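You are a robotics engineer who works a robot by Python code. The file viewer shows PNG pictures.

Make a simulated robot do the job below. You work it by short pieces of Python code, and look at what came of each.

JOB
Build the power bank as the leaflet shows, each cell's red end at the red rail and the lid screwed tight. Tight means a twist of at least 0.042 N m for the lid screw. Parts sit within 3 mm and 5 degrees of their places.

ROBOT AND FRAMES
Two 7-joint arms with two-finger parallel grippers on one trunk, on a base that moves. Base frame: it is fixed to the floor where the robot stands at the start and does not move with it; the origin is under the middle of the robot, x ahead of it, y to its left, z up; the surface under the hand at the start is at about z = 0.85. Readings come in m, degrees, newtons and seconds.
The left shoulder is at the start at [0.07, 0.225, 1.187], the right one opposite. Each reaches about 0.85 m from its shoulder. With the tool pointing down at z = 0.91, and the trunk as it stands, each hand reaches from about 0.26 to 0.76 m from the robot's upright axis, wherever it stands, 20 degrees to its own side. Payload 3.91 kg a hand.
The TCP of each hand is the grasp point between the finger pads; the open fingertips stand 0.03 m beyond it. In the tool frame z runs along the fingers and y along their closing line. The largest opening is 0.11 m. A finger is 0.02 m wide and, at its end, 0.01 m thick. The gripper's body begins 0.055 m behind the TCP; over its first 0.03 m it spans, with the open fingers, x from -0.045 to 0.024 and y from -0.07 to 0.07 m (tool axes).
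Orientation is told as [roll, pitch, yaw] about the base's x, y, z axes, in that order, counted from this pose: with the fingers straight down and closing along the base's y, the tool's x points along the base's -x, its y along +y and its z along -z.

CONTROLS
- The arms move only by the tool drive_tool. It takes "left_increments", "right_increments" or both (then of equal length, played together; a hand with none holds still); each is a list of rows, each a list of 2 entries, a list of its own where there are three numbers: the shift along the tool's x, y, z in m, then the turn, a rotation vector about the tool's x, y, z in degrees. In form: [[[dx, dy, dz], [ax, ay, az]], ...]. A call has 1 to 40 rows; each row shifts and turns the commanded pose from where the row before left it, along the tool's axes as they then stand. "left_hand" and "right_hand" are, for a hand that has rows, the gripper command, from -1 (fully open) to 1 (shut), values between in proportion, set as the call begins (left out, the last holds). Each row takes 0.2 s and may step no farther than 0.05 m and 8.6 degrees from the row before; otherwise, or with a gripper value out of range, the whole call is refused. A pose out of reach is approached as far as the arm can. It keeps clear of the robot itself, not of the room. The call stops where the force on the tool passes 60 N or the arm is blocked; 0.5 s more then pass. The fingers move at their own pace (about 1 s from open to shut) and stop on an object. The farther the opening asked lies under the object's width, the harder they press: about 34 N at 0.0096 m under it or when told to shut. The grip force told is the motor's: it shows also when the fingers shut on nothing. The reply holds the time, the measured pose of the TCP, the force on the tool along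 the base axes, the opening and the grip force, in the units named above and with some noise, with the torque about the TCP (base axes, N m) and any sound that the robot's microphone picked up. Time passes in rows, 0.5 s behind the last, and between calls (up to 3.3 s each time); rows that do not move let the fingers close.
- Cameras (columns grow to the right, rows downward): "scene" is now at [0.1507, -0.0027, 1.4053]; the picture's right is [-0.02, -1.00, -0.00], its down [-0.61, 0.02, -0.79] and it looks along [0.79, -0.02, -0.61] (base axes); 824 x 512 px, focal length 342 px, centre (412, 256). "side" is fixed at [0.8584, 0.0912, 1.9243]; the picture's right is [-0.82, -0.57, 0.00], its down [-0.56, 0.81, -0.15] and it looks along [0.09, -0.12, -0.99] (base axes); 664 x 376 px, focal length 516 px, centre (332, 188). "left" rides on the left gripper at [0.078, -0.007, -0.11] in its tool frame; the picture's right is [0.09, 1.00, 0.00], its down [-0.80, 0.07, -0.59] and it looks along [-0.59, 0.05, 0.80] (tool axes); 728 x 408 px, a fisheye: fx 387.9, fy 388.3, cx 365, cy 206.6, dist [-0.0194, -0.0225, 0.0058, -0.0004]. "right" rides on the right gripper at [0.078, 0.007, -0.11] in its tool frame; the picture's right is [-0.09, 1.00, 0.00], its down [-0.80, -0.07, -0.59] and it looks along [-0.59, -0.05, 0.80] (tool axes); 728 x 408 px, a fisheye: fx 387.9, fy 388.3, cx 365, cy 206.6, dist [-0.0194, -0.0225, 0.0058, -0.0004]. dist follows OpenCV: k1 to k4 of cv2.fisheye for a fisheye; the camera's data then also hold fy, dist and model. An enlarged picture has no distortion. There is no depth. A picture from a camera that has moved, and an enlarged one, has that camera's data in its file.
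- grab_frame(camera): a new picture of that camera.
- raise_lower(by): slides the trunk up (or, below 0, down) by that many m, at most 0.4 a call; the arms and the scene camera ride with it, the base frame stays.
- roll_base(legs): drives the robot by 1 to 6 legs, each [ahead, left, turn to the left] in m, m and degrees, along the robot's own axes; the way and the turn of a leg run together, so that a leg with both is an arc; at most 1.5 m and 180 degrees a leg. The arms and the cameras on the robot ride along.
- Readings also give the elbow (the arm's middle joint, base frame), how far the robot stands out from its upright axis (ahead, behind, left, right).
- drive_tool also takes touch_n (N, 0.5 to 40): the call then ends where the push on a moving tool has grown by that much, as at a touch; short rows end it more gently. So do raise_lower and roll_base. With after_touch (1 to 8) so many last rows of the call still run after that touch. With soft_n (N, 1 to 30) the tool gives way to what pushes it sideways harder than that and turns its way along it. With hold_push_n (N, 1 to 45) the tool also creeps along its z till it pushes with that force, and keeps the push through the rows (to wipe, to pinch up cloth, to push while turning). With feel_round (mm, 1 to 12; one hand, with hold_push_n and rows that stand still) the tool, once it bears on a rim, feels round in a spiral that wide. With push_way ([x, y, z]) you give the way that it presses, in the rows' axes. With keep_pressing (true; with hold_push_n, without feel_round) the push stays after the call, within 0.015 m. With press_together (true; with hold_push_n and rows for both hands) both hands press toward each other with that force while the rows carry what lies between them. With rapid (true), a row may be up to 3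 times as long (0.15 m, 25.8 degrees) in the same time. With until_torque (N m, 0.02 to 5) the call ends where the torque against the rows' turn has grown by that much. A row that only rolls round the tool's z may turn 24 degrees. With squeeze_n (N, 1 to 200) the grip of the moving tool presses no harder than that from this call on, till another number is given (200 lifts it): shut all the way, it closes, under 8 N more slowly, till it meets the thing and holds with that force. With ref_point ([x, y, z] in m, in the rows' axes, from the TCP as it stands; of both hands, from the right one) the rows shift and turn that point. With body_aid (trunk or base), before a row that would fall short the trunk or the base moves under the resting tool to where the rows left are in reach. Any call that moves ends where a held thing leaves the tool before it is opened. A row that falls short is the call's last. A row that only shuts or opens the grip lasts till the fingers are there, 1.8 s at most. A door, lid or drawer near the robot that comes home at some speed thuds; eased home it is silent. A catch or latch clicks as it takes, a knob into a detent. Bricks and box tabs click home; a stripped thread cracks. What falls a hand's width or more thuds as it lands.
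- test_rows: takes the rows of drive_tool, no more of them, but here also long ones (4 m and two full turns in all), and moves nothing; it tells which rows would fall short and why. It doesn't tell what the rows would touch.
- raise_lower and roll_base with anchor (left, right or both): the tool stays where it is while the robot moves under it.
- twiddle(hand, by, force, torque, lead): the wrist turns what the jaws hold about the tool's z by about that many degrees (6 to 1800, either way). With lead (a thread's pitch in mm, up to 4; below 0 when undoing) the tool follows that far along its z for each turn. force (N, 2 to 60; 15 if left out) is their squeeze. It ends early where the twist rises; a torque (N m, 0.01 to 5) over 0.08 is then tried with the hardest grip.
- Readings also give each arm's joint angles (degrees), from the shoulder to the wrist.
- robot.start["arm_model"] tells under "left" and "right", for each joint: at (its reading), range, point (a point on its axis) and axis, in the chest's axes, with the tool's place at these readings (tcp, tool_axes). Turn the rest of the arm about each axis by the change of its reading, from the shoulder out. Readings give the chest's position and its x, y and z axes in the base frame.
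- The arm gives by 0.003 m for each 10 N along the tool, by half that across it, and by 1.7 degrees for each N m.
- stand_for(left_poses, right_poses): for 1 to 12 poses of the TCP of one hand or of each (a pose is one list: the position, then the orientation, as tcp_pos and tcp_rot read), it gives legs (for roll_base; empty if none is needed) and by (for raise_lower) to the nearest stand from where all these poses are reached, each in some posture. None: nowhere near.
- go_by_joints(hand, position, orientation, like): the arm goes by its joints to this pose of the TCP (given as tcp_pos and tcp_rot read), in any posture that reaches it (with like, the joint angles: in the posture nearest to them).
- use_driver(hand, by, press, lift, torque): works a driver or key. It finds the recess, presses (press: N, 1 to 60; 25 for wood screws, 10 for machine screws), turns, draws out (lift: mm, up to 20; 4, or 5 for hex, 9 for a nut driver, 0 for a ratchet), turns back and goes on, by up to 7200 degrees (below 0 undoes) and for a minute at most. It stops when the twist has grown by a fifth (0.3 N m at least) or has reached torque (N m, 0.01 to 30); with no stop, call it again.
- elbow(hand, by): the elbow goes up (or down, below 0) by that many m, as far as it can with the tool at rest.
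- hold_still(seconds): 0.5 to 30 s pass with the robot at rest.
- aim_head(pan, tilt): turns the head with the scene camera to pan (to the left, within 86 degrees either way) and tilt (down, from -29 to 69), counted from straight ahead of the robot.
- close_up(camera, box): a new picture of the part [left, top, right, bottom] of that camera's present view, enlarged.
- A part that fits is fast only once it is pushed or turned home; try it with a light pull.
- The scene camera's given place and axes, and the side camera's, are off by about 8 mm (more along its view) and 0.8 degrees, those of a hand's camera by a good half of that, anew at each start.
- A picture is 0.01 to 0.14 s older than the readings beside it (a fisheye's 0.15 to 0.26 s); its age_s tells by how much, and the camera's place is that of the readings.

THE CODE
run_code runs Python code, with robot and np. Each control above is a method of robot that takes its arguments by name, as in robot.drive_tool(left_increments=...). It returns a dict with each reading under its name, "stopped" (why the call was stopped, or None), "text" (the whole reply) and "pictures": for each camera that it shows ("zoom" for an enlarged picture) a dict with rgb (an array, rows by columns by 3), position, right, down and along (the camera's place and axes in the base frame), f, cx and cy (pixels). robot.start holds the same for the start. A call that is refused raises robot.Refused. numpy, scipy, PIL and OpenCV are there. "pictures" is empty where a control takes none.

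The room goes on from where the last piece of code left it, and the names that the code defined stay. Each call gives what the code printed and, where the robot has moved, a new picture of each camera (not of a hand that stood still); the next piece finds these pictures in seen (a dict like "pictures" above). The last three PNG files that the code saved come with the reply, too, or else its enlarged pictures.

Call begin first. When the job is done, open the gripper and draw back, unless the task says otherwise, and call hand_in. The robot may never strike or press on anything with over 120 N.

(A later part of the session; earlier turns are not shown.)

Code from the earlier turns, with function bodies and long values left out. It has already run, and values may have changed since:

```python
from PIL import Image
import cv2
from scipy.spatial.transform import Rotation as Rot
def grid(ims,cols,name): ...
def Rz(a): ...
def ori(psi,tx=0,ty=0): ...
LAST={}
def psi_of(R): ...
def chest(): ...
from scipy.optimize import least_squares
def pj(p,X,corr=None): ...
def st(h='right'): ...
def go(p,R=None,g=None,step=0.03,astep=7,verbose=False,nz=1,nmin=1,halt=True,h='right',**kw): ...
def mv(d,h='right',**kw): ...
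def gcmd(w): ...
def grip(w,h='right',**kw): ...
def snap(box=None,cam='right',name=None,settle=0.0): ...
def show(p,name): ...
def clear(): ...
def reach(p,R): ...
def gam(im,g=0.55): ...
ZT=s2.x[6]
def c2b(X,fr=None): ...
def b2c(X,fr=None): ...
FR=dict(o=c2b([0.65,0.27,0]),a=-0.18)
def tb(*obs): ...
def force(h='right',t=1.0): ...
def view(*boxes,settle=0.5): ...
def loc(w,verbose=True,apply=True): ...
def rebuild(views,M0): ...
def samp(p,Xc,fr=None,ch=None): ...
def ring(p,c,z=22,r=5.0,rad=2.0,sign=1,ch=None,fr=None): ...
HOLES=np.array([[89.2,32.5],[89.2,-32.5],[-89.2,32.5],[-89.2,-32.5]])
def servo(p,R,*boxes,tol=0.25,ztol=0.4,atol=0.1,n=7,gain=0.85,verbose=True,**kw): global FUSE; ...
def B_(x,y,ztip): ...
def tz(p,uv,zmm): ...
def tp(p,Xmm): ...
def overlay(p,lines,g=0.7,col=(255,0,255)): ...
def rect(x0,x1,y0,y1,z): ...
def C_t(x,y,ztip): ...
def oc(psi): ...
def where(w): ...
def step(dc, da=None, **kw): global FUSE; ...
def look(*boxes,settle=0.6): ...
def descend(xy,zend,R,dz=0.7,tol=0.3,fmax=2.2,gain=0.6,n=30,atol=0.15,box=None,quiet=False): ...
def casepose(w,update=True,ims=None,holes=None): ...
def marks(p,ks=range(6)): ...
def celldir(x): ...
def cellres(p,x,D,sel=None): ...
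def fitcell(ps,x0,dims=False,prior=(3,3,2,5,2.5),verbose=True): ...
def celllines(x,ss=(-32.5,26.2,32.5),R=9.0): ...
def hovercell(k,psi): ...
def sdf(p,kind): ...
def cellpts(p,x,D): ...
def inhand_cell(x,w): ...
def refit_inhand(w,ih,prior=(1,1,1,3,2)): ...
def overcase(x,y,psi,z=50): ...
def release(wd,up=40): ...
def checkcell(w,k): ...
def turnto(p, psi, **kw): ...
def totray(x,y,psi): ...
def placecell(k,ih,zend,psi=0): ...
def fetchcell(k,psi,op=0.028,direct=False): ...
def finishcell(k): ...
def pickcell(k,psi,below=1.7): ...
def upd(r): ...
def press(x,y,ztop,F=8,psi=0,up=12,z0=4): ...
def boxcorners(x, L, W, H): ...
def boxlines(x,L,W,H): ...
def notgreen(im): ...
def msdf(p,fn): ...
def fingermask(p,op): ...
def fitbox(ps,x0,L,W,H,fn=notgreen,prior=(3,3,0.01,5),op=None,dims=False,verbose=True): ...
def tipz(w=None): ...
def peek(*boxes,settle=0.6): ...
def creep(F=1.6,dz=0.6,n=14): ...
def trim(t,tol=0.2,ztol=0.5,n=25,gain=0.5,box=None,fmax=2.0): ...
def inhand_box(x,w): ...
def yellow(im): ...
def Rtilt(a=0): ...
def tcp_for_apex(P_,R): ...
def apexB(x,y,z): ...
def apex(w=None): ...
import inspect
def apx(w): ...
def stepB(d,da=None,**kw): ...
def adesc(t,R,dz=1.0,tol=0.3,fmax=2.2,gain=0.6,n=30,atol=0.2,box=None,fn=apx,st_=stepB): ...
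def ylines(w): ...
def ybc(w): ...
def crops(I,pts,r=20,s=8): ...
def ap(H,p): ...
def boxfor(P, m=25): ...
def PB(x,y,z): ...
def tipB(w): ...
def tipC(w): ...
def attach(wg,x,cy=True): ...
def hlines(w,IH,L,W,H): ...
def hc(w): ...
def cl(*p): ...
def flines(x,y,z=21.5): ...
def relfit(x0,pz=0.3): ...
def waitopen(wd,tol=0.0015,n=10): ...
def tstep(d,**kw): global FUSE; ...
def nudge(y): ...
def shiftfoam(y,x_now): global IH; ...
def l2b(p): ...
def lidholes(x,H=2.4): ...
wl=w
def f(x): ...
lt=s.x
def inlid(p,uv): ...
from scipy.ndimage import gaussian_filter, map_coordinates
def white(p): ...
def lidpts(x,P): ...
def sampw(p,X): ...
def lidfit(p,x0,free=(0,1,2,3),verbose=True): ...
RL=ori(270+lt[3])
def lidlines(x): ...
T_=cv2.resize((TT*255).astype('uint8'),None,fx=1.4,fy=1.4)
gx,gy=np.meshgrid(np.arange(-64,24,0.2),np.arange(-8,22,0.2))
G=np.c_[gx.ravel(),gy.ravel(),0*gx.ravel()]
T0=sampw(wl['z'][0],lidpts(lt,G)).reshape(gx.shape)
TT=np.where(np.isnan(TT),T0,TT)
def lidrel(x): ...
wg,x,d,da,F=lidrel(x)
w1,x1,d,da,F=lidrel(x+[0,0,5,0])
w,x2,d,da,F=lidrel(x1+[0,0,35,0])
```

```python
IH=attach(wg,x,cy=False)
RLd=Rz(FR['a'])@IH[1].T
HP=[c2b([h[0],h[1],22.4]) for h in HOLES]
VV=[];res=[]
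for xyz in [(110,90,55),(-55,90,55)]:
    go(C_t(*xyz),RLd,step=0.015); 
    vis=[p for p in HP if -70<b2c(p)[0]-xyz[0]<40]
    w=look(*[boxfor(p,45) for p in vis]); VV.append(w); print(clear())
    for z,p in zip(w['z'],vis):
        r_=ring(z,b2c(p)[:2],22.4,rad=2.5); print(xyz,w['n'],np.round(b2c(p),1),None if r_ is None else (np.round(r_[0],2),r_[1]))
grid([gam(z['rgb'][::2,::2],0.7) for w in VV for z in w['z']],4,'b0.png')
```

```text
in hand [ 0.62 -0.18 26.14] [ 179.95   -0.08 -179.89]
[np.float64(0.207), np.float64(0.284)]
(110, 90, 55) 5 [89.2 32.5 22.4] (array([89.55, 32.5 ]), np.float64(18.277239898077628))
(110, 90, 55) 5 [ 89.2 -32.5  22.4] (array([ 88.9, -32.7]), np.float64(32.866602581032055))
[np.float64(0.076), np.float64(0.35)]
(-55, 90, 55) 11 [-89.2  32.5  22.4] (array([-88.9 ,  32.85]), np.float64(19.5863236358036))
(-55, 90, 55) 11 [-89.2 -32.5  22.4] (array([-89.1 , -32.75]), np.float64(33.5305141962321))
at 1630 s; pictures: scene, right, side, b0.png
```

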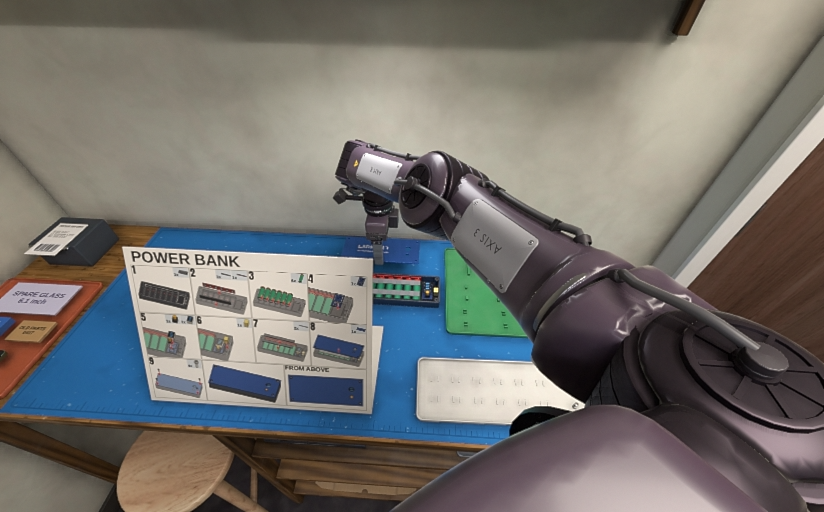

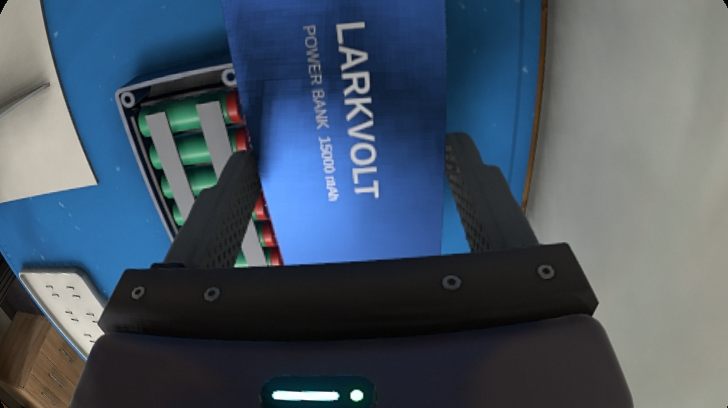

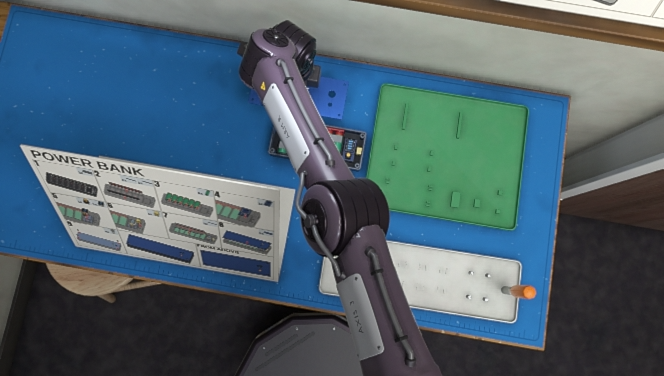

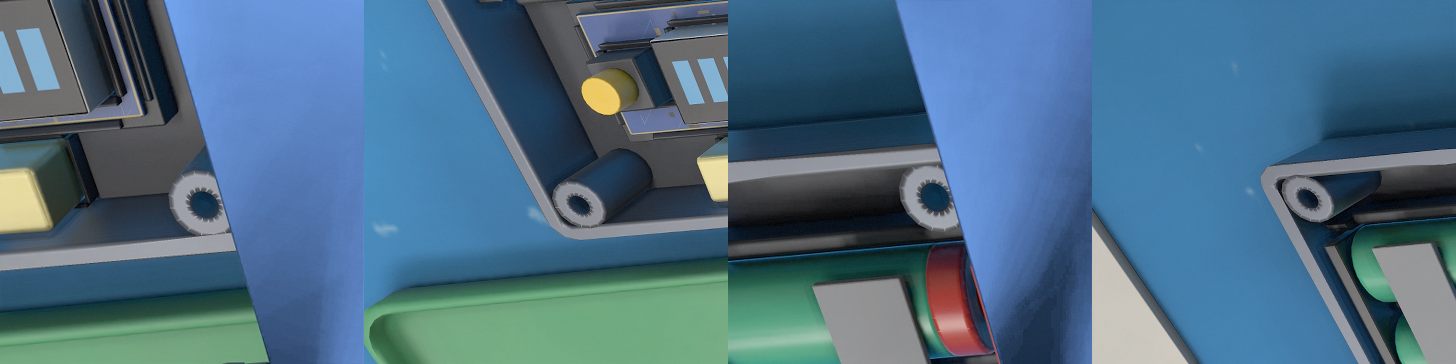

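```python
def lc(w): return b2c(w['tcp']+w['R']@IH[0])-[0,0,3]   # lid underside centre
def la(w): return np.round(Rot.from_matrix(Rz(-FR['a'])@w['R']@IH[1]).as_euler('xyz',degrees=True),2)
go(c2b([0,0,50])-RLd@IH[0],RLd,step=0.015,verbose=True); print(clear())
go(c2b([0,0,35])-RLd@IH[0],RLd,step=0.005)
for i in range(3):
    w=look([230,0,490,260]); print(w['n'],lc(w),la(w))
oL=cl([-96.75,-40.5,22.4],[96.75,-40.5,22.4],[96.75,40.5,22.4],[-96.75,40.5,22.4],[-96.75,-40.5,22.4])
grid([overlay(z,[oL]) for z in w['w']],2,'b1.png')
```

```text
R p [-517.4  336.4  929. ] rd [0.2 0.9 1.3] rot [  0.09   0.02 -90.03] F [ 0.2 -0.2 -1.5] open 81.5 grip 19.7 q [  91   45 -119   68  -64   11 -112]
[np.float64(0.112), np.float64(0.314)]
22 [ 2.1945  1.7007 31.7196] [-0.45 -0.23  0.09]
24 [ 2.1908  1.7853 31.8033] [-0.47 -0.25  0.07]
23 [ 2.1683  1.7657 31.7922] [-0.47 -0.26  0.08]
at 1636 s; pictures: scene, right, side, b1.png
```

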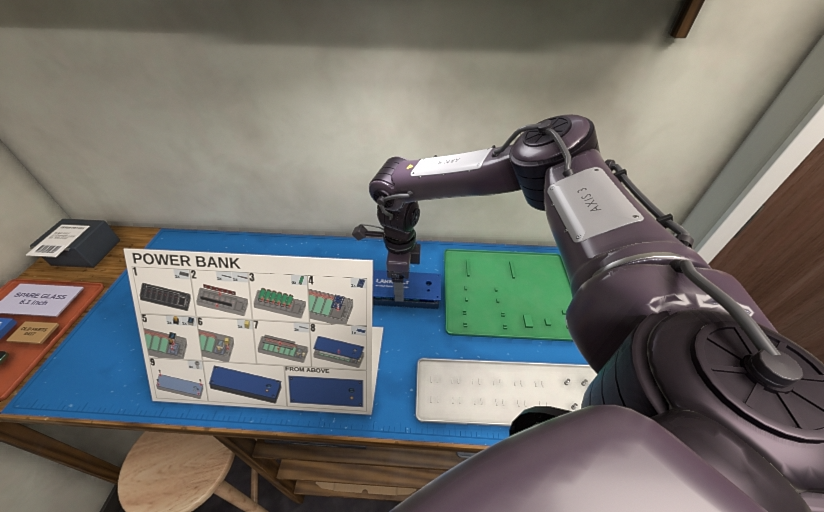

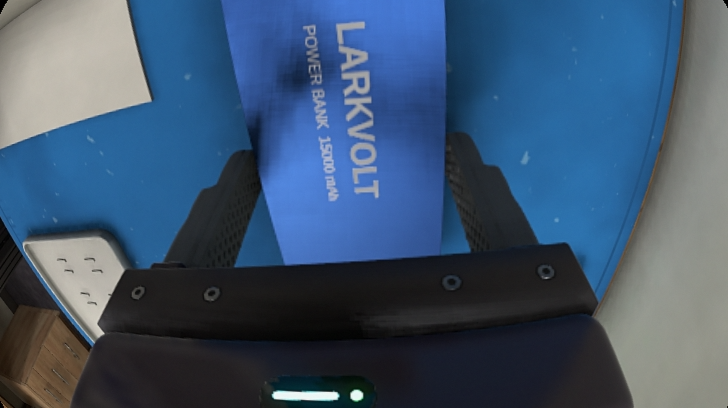

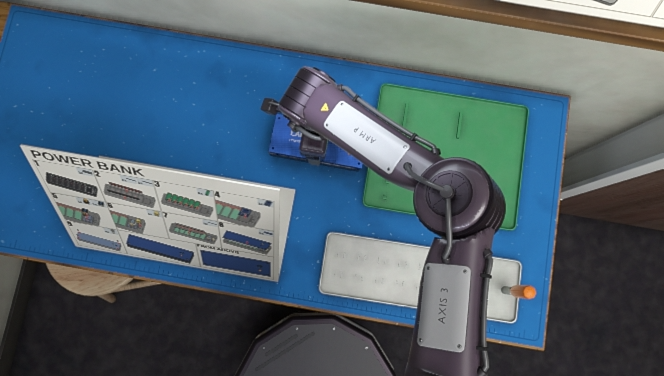

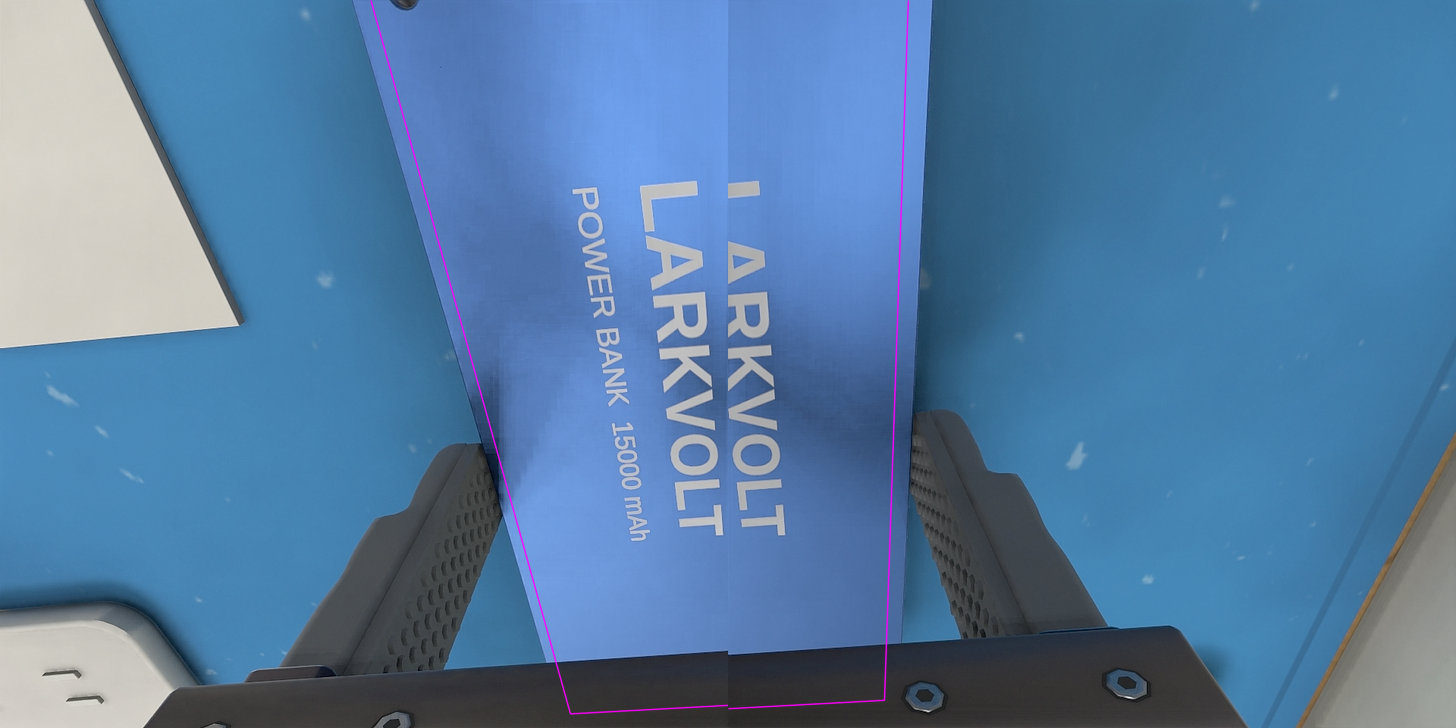

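```python
def ldesc(zend,dz,tol=0.3,n=30,fmax=1.8,tilt=0.33,yaw=0.15,gain=0.55):
    for i in range(n):
        w=look(); c=lc(w); a=la(w); F=w['F']+[0,0,0.7]
        print('  ',np.round(c,2),a,np.round(F,1),w['n'])
        if not w['ok'] or F[2]>fmax or np.abs(F[:2]).max()>3: break
        good=np.all(np.abs(c[:2])<tol) and abs(a[2])<yaw and np.abs(a[:2]).max()<tilt+0.05
        if good and c[2]<zend+0.3: break
        da=-np.radians(np.where(np.abs(a)>[tilt,tilt,yaw],a,0))*0.5
        step([-c[0]*gain,-c[1]*gain,-min(dz,c[2]-zend+0.1) if good else 0],da if da.any() else None)
    return w
w=ldesc(27.3,2.5,tol=0.45)
```

```text
[ 2.19  1.76 31.77] [-0.47 -0.26  0.08] [-0.2 -0.6 -0.4] 24
   [ 0.48 -0.31 31.55] [-0.03 -0.26  0.08] [-0.8 -0.1 -0.8] 23
   [ 0.53 -0.35 31.55] [-0.01 -0.27  0.08] [-0.3 -0.1 -1. ] 23
   [ 0.   -0.35 31.99] [-0.02 -0.26  0.08] [ 1.   0.3 -1.4] 22
   [ 0.2  -0.34 29.74] [-0.02 -0.26  0.08] [-0.5 -0.5 -0.6] 23
   [ 0.36  0.69 27.51] [-0.   -0.27  0.08] [-0.3 -0.1  0.4] 23
   [-0.39 -0.25 27.25] [-0.02 -0.28  0.08] [ 0.3 -0.8 -1. ] 22
at 1643 s; pictures: scene, right, side, 3741_zoom.png, 3744_zoom.png, 3745_zoom.png
```

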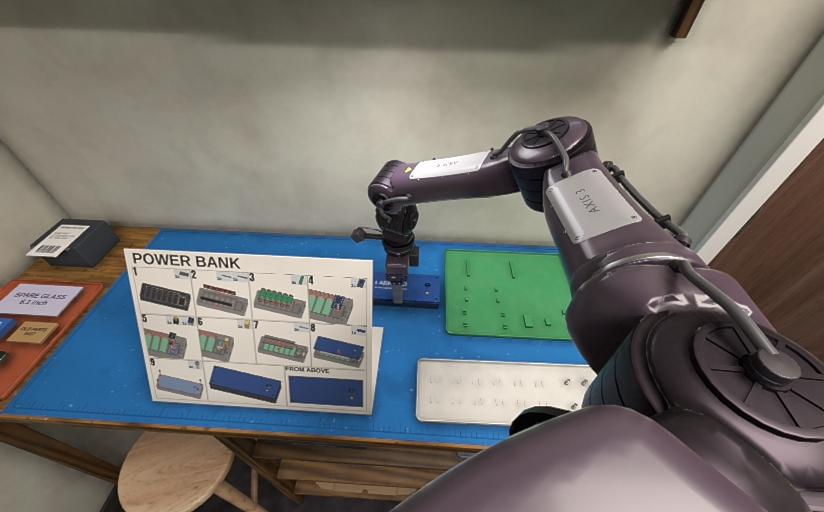

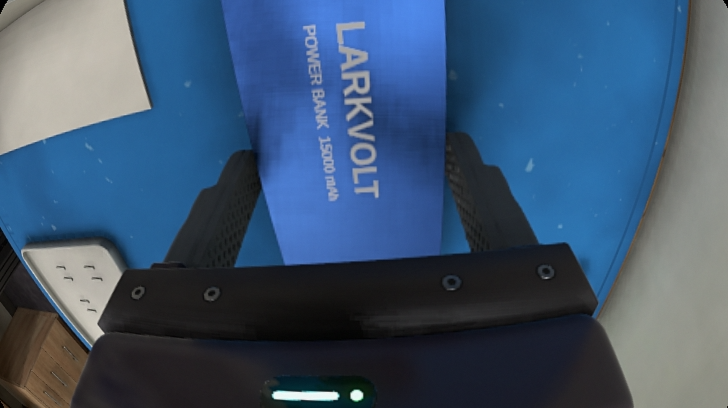

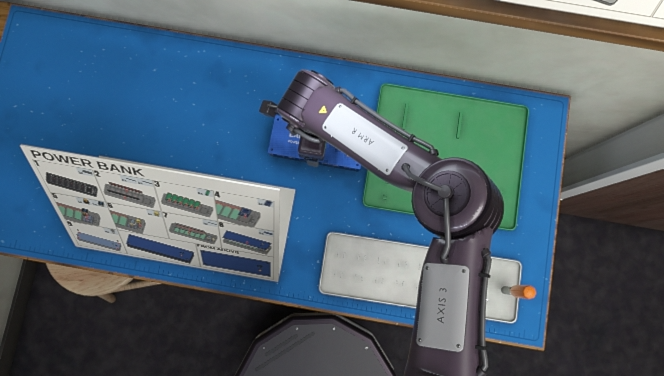

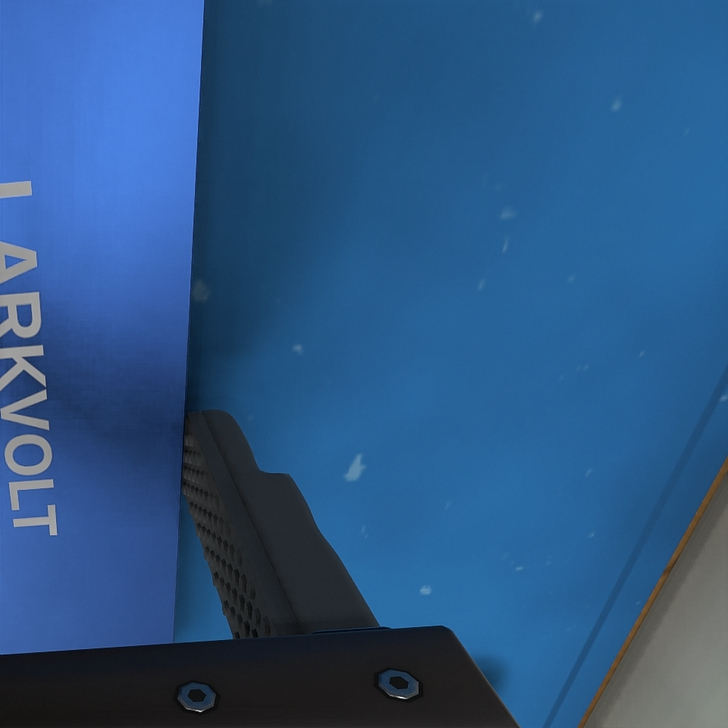

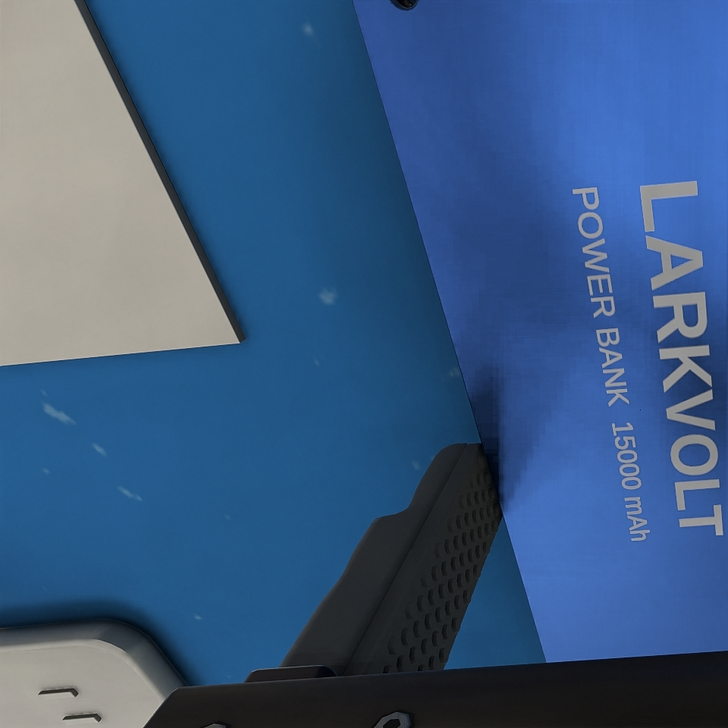

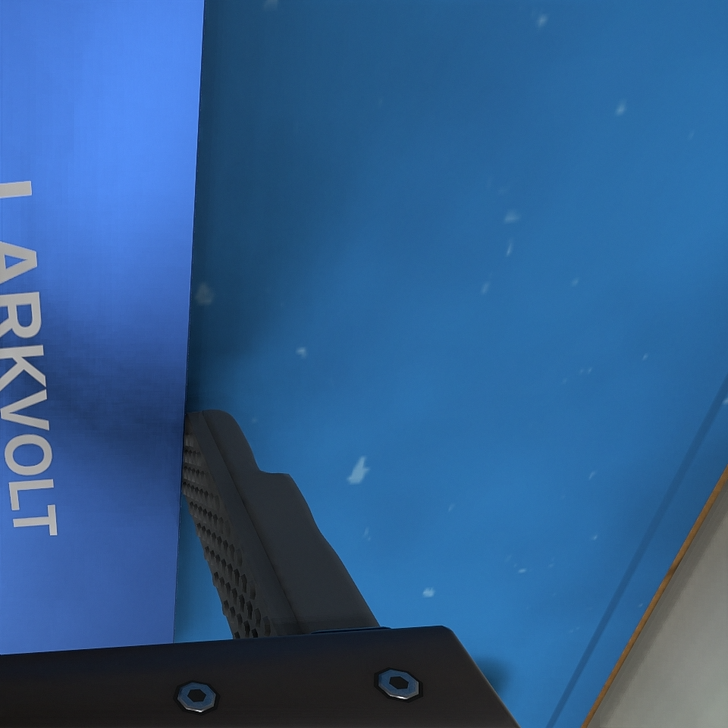

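```python
w=ldesc(23.3,1.0,tol=0.42,n=20)
w=ldesc(21.0,0.5,tol=0.27,n=30,fmax=1.5,gain=0.45)
zs=snap([325,125,385,185],'side'); zc=snap([400,260,460,320],'scene')
grid([gam(zs['rgb'],0.7),gam(zc['rgb'],0.7)],2,'b0.png')
```

```text
[-0.38 -0.24 27.28] [-0.01 -0.27  0.08] [-0.6  0.6 -0.4] 23
   [-0.2  -0.2  26.04] [-0.01 -0.28  0.09] [-0.7 -0.5 -1.2] 24
   [-0.01 -0.16 24.82] [-0.01 -0.28  0.09] [-0.4  0.7 -0.3] 25
   [-0.78  0.62 24.6 ] [-0.05 -0.29  0.03] [-0.2 -0.  -0.6] 22
   [-0.67  0.59 24.42] [-0.03 -0.27  0.04] [-0.6 -0.5 -0.6] 23
   [-0.34 -0.31 24.19] [-0.01 -0.27  0.07] [ 0.2 -0.6 -0.1] 24
   [ 0.11 -0.24 23.49] [-0.01 -0.27  0.09] [ 0.6 -0.1 -0.2] 24
   [ 0.19 -0.23 23.48] [-0.01 -0.27  0.08] [ 0.4 -0.2 -0.9] 24
   [ 0.45 -0.18 23.21] [-0.02 -0.27  0.08] [0.1 0.2 0. ] 24
   [-0.32 -0.26 22.94] [-0.01 -0.27  0.08] [ 0.3  0.1 -0.4] 24
   [-0.14 -0.18 22.72] [-0.02 -0.25  0.08] [-0.1 -0.7 -0.2] 24
   [ 0.11  0.54 22.66] [-0.04 -0.21  0.07] [-0.4  0.1 -1.2] 23
   [ 0.14  0.54 22.65] [-0.04 -0.21  0.07] [-0.  -0.3  0.1] 22
   [ 0.15  0.55 22.65] [-0.05 -0.22  0.06] [-0.1 -0.7 -1.2] 23
   [ 0.5  -0.04 22.64] [-0.05 -0.25  0.09] [ 0.7 -1.  -0.3] 24
   [ 0.5  -0.04 22.64] [-0.05 -0.27  0.09] [ 0.4 -0.5  0. ] 24
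   [ 0.09 -0.17 22.59] [-0.11 -0.28  0.09] [1.  1.2 3.3] 25
at 1662 s; pictures: scene, right, side, b0.png
```

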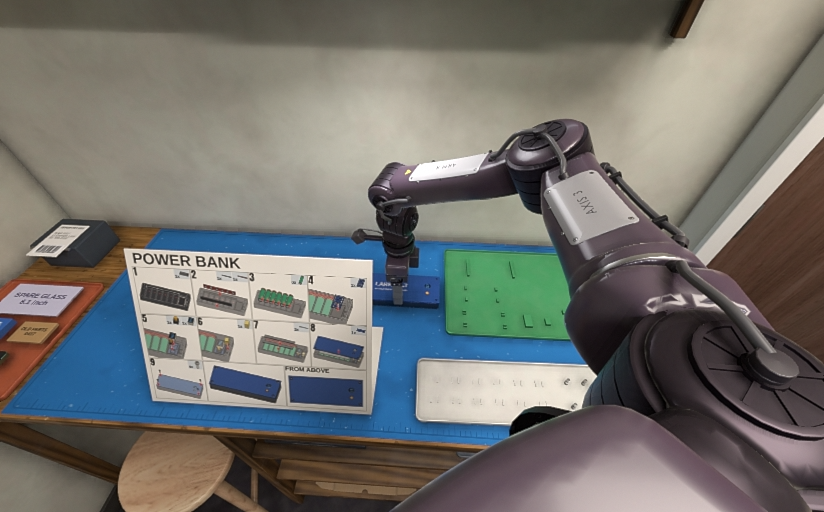

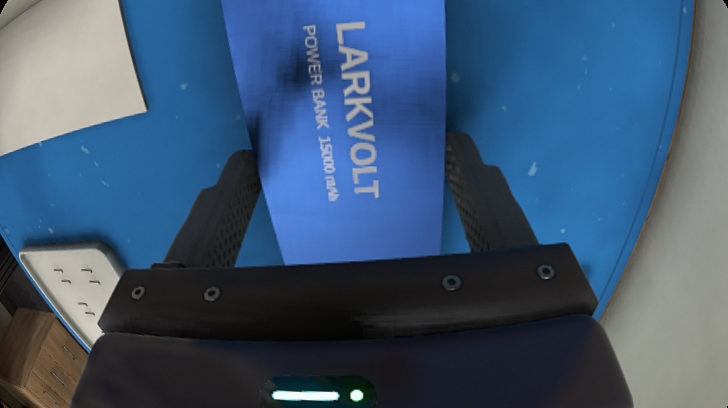

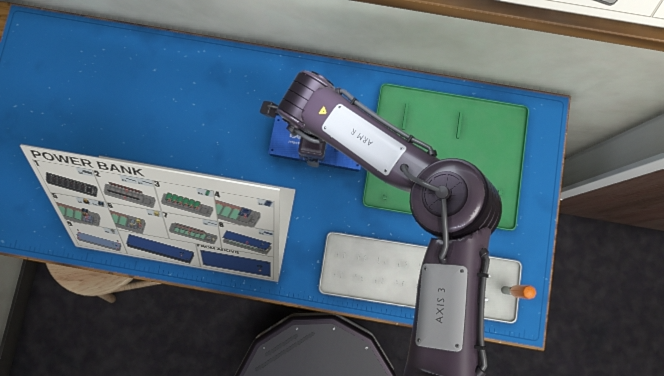

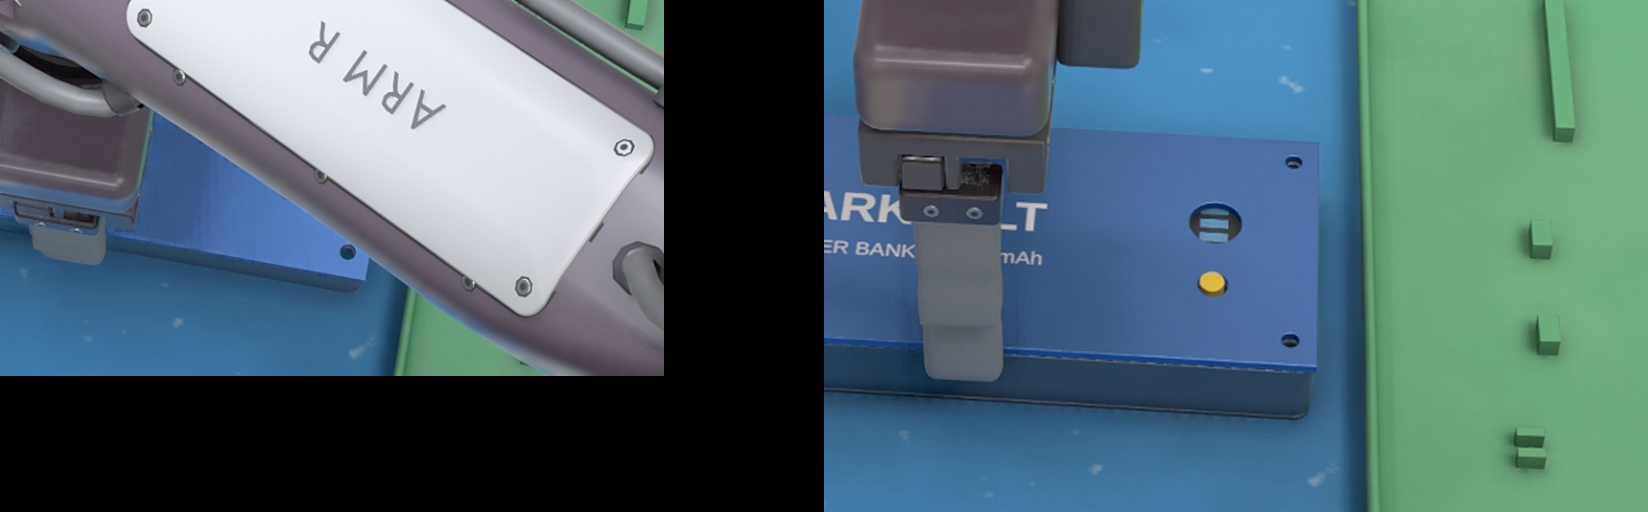

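```python
grip(0.093); upd(robot.hold_still(seconds=0.8)); print(LAST['right_opening'])
mv([0,0,6],step=0.002); mv([0,0,25],step=0.006,g=gcmd(0.105),squeeze_n=40)
HT=[c2b([h[0],h[1],25.4]) for h in HOLES]
def circ(c,r,z): th=np.linspace(0,2*np.pi,41); return c2b(np.c_[c[0]+r*np.cos(th),c[1]+r*np.sin(th),0*th+z])
VV=[];ims=[]
for xyz in [(-35,0,45),(140,0,45)]:
    go(C_t(*xyz),oc(270),step=0.02)
    vis=[i for i,p in enumerate(HT) if -70<b2c(p)[0]-xyz[0]<40]
    w=look(*[boxfor(HT[i],32) for i in vis]); VV.append(w); print(w['n'])
    for z,i in zip(w['z'],vis): ims.append(overlay(z,[circ(HOLES[i],2.6,25.4),(circ(HOLES[i],2.0,22.4),(255,255,0))],g=0.55)[164:564,164:564])
grid(ims,2,'b1.png')
```

```text
0.0923
19
14
at 1671 s; pictures: scene, right, side, b1.png
```

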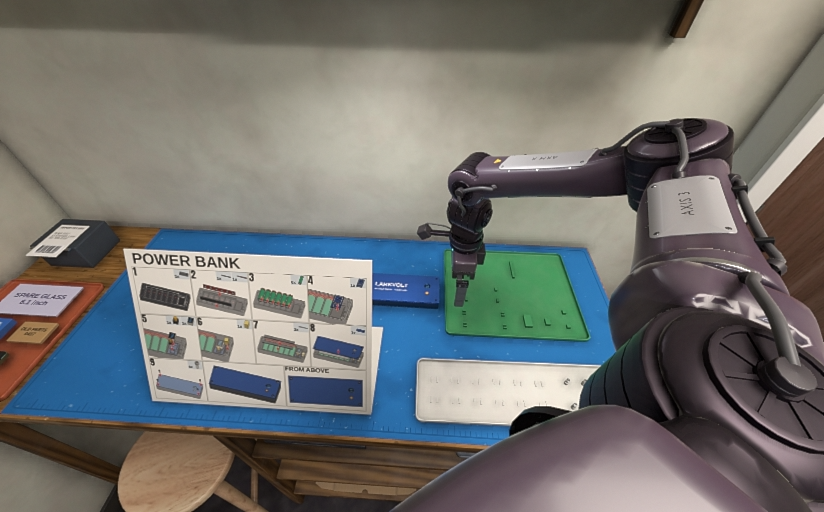

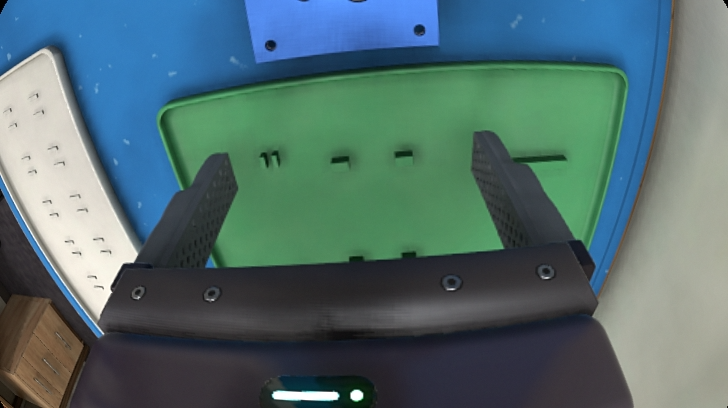

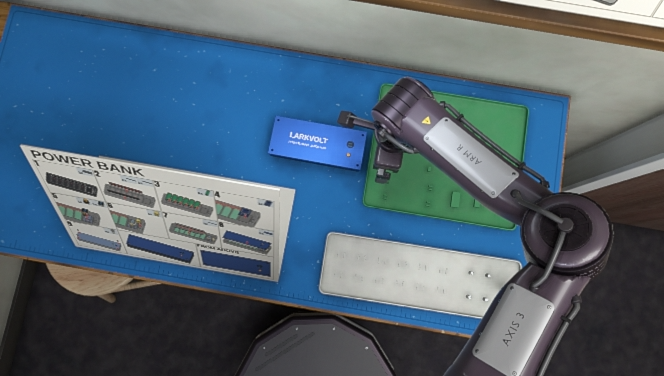

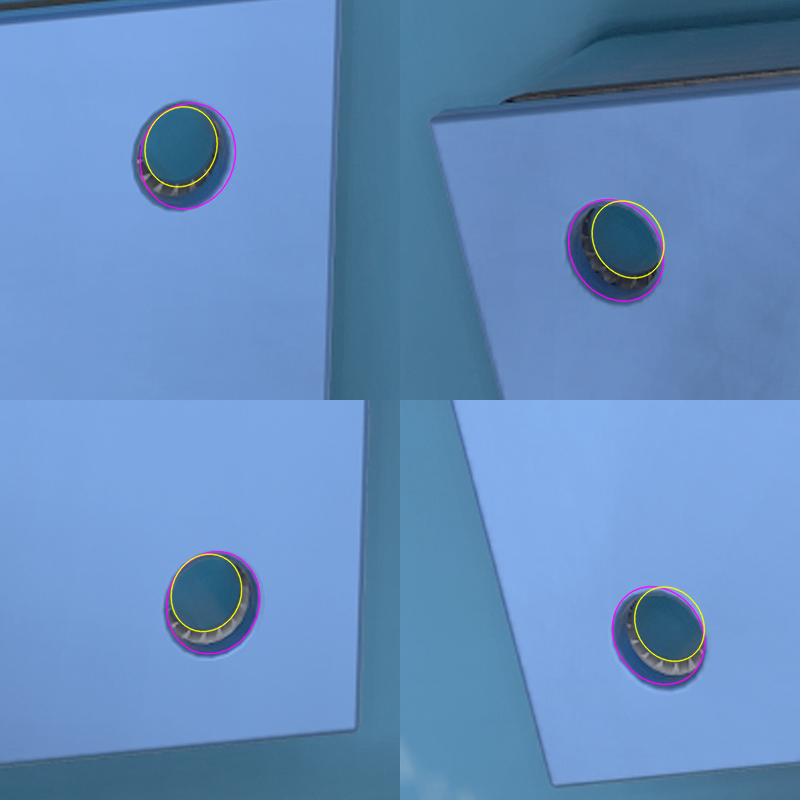

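```python
for P in [(-260,150,70),(-230,100,60),(-230,100,20),(-170,100,15)]: print(P,reach(B_(*P),ori(270)),reach(B_(*P),ori(180)))
go(B_(-290,190,70),ori(270),g=gcmd(0.10),verbose=True); print(clear())
go(B_(-245,105,60),ori(270),verbose=True); print(clear())
SG=np.array([PB(-170,80,10),PB(-170,125,10),PB(-135,80,10),PB(-135,125,10)])
w=look(boxfor(SG,30)); print(w['n']); show(w['z'][0],'b0.png')
```

```text
(-260, 150, 70) (17, 126) (17, 126)
(-230, 100, 60) (12, 131) (12, 131)
(-230, 100, 20) (17, 126) (17, 126)
(-170, 100, 15) (20, 123) (20, 123)
R p [-290.   190.   952.1] rd [0.1 0.4 0.8] rot [  0.  -0. -90.] F [ 0.2  0.4 -0.7] open 100.8 grip 0.1 q [  97  101 -117  119  -72  -11 -122]
[np.float64(0.14), np.float64(0.181)]
R p [-244.9  105.1  942. ] rd [ 1.   0.5 -0.3] rot [ -0.     0.   -89.99] F [ 0.1 -0.7  0.1] open 100.8 grip 0.1 q [  89  119 -117  132  -67  -18 -128]
[np.float64(0.175), np.float64(0.12)]
6
at 1674 s; pictures: scene, right, side, b0.png
```

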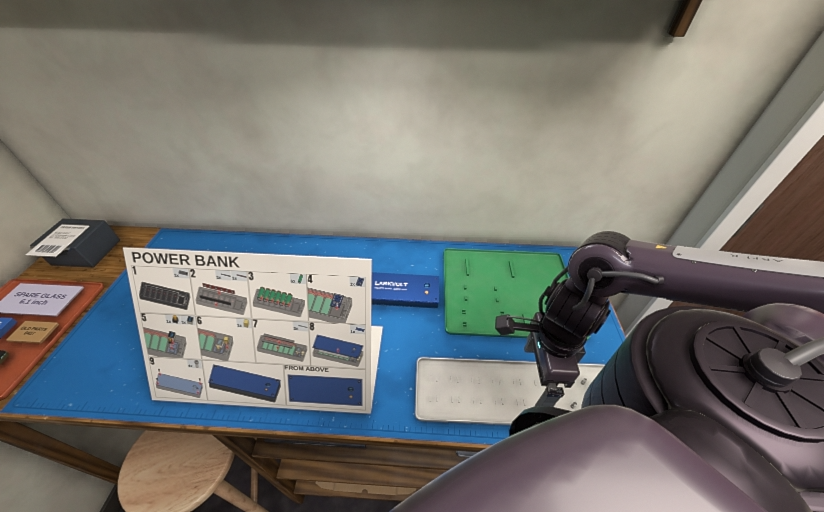

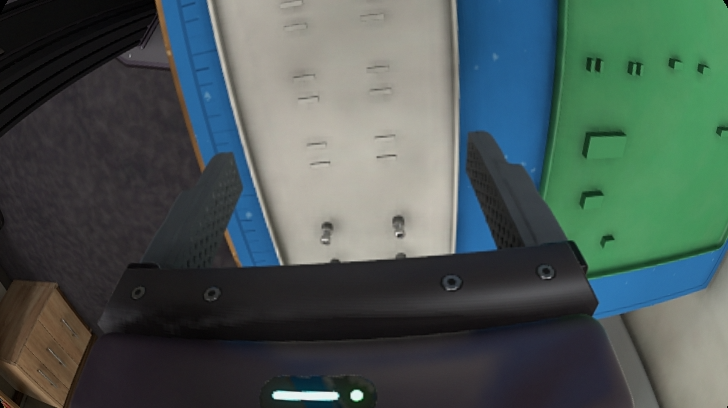

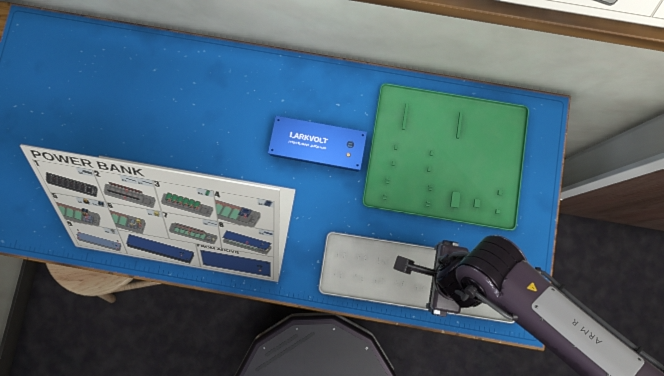

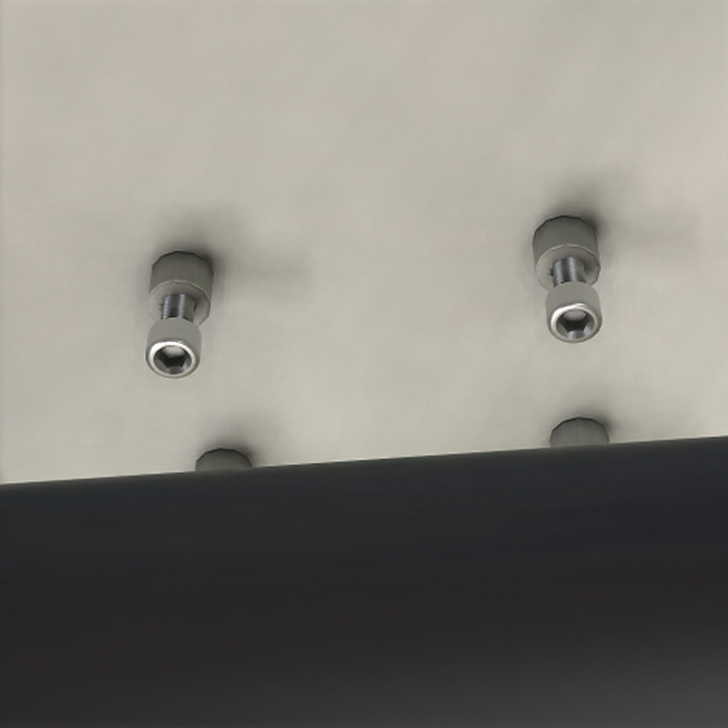

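```python
VS=[]
for xyz in [(-195,103,55),(-195,65,45),(-195,150,45)]:
    go(B_(*xyz),ori(270),verbose=False); print(clear())
    w=look(boxfor(SG+[0,0,0.005],22)); VS.append(w); print(w['n'],np.round(tipB(w),1),np.round((w['t0'][0]-w['tcp'])*1000,1))
grid([gam(w['z'][0]['rgb'],0.9) for w in VS],2,'b1.png')
```

```text
[np.float64(0.225), np.float64(0.07)]
7 [-196.5  104.4   55.9] [ 1.4 -1.4 -0.9]
[np.float64(0.229), np.float64(0.075)]
7 [-194.8   63.6   43.1] [-0.2  1.4  1.9]
[np.float64(0.227), np.float64(0.08)]
8 [-195.5  150.1   45.4] [ 0.5 -0.1 -0.4]
at 1684 s; pictures: scene, right, left, side, b1.png
```

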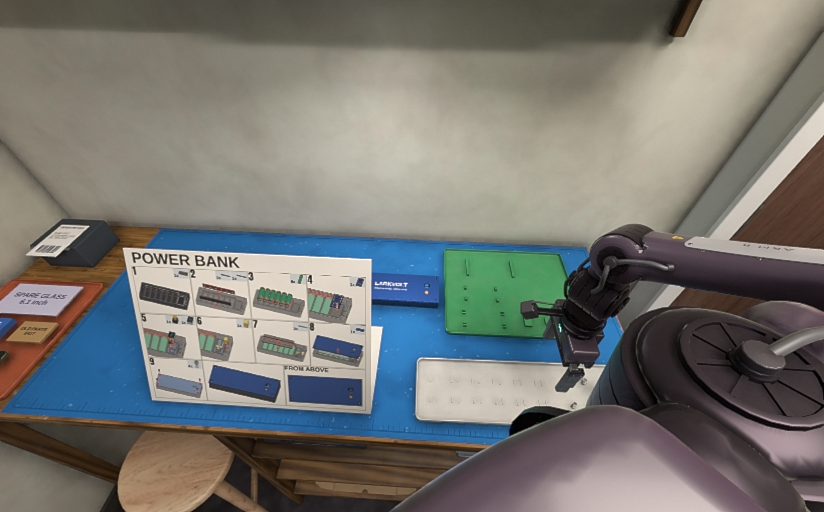

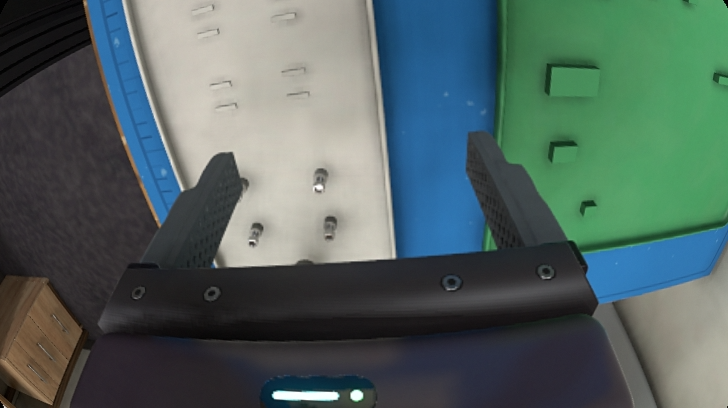

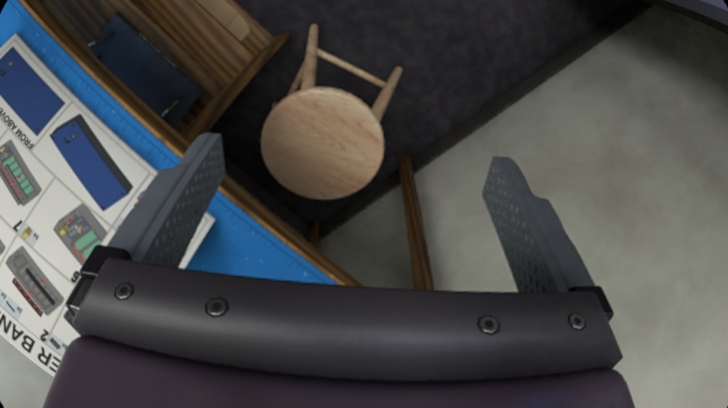

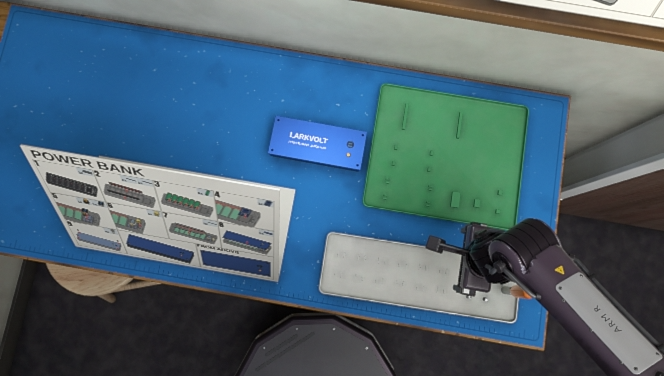

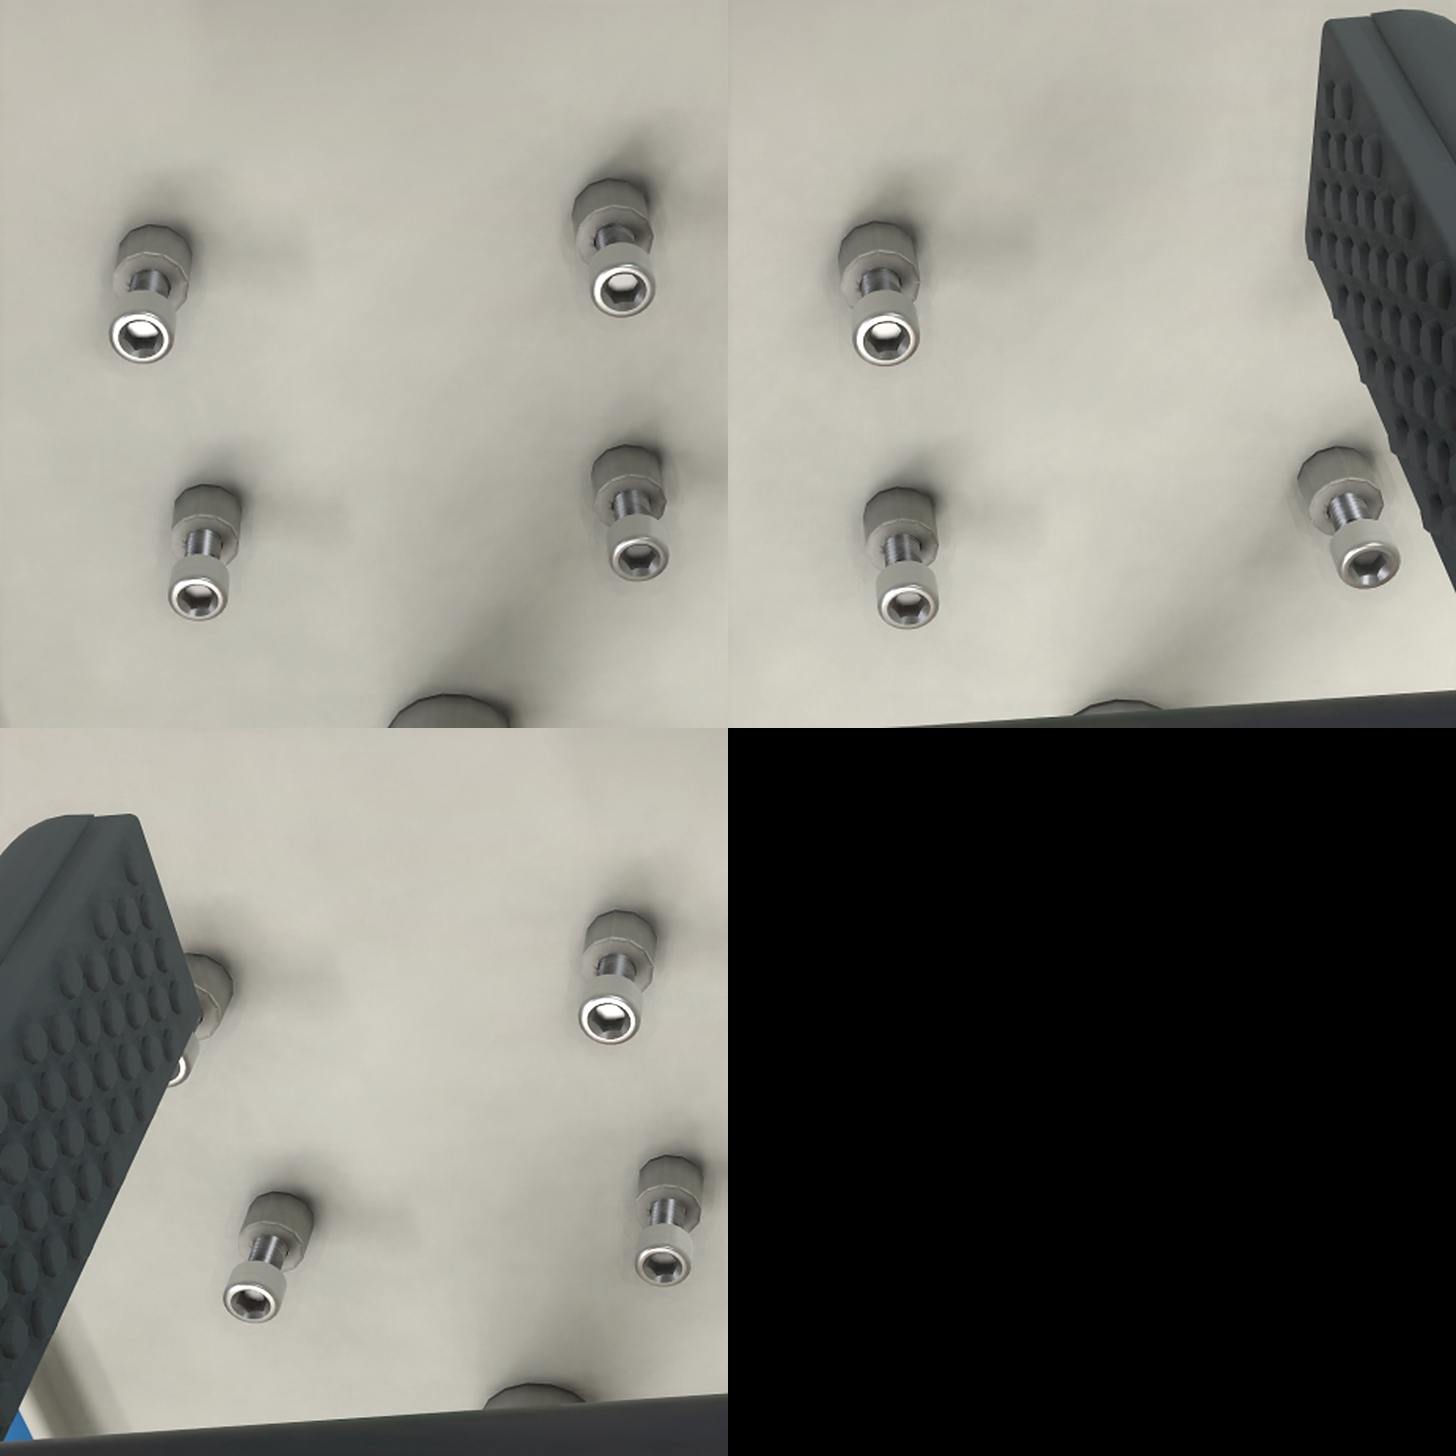

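```python
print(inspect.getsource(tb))
Z0,Z1,Z2=[w['z'][0] for w in VS]
SC={}
SC['A']=tb([(Z0,(141.5,337)),(Z1,(159.5,340))]); SC['B']=tb([(Z0,(623.5,290)),(Z2,(610,291))])
SC['C']=tb([(Z0,(198.5,599)),(Z1,(180,607)),(Z2,(251.5,574))]); SC['D']=tb([(Z0,(638.5,558)),(Z1,(640,566)),(Z2,(662.5,538))])
print(SC); print(LAST['left_tcp_pos'],chest()[0])
```

```text
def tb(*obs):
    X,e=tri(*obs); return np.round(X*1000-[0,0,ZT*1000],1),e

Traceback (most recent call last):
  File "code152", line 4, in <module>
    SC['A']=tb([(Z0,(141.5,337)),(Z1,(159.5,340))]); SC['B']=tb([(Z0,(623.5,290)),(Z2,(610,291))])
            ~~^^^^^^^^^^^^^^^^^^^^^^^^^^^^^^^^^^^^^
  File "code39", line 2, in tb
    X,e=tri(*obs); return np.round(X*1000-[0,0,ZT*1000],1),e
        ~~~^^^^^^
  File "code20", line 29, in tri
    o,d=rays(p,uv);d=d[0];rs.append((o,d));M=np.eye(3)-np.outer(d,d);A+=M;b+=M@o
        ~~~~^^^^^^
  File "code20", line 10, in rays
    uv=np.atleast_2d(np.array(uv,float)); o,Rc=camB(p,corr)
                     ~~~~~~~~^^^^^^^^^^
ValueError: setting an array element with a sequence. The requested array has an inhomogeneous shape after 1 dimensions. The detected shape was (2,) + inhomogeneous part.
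at 1684 s; pictures: none, as the robot has not moved
```

```python
SC={}
SC['A']=tb((Z0,(141.5,337)),(Z1,(159.5,340))); SC['B']=tb((Z0,(623.5,290)),(Z2,(610,291)))
SC['C']=tb((Z0,(198.5,599)),(Z1,(180,607)),(Z2,(251.5,574))); SC['D']=tb((Z0,(638.5,558)),(Z1,(640,566)),(Z2,(662.5,538)))
for k in SC: print(k,SC[k])
print(LAST['left_tcp_pos'],chest()[0])
def cyl(c,r,z):
    th=np.linspace(0,2*np.pi,41); return np.c_[c[0]+r*np.cos(th),c[1]+r*np.sin(th),0*th+z]/1000+[0,0,ZT]
ims=[]
for Zp,k in[(Z0,'A'),(Z0,'C'),(Z1,'D'),(Z2,'C')]:
    c=SC[k][0]; p=dict(Zp); s=3; u=pj(Zp,PB(c[0],c[1],c[2]-8)[None])[0]; x0,y0=int(u[0]-90),int(u[1]-90)
    p['rgb']=cv2.resize(Zp['rgb'][y0:y0+180,x0:x0+180],None,fx=s,fy=s,interpolation=cv2.INTER_CUBIC); p['f']=Zp['f']*s; p['cx']=(Zp['cx']-x0)*s; p['cy']=(Zp['cy']-y0)*s
    ims.append(overlay(p,[cyl(c,3.5,c[2]),cyl(c,3.5,c[2]-4),(cyl(c,2,c[2]-10),(255,255,0)),(cyl(c,4.4,c[2]-10),(255,255,0)),(cyl(c,4.4,c[2]-16),(0,255,255))],g=1))
grid(ims,2,'b0.png')
```

```text
A (array([-163.6,   81.6,   20.1]), array([0.11, 0.11]))
B (array([-164.8,  129.5,   19.8]), array([0.05, 0.05]))
C (array([-129.4,   82.3,   19.7]), array([0.09, 0.19, 0.22]))
D (array([-130.8,  130.2,   19.8]), array([0.09, 0.16, 0.08]))
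[1.1482, 0.6035, 1.1359] [-0.4207 -0.3154  1.3203]
at 1684 s; pictures: b0.png
```

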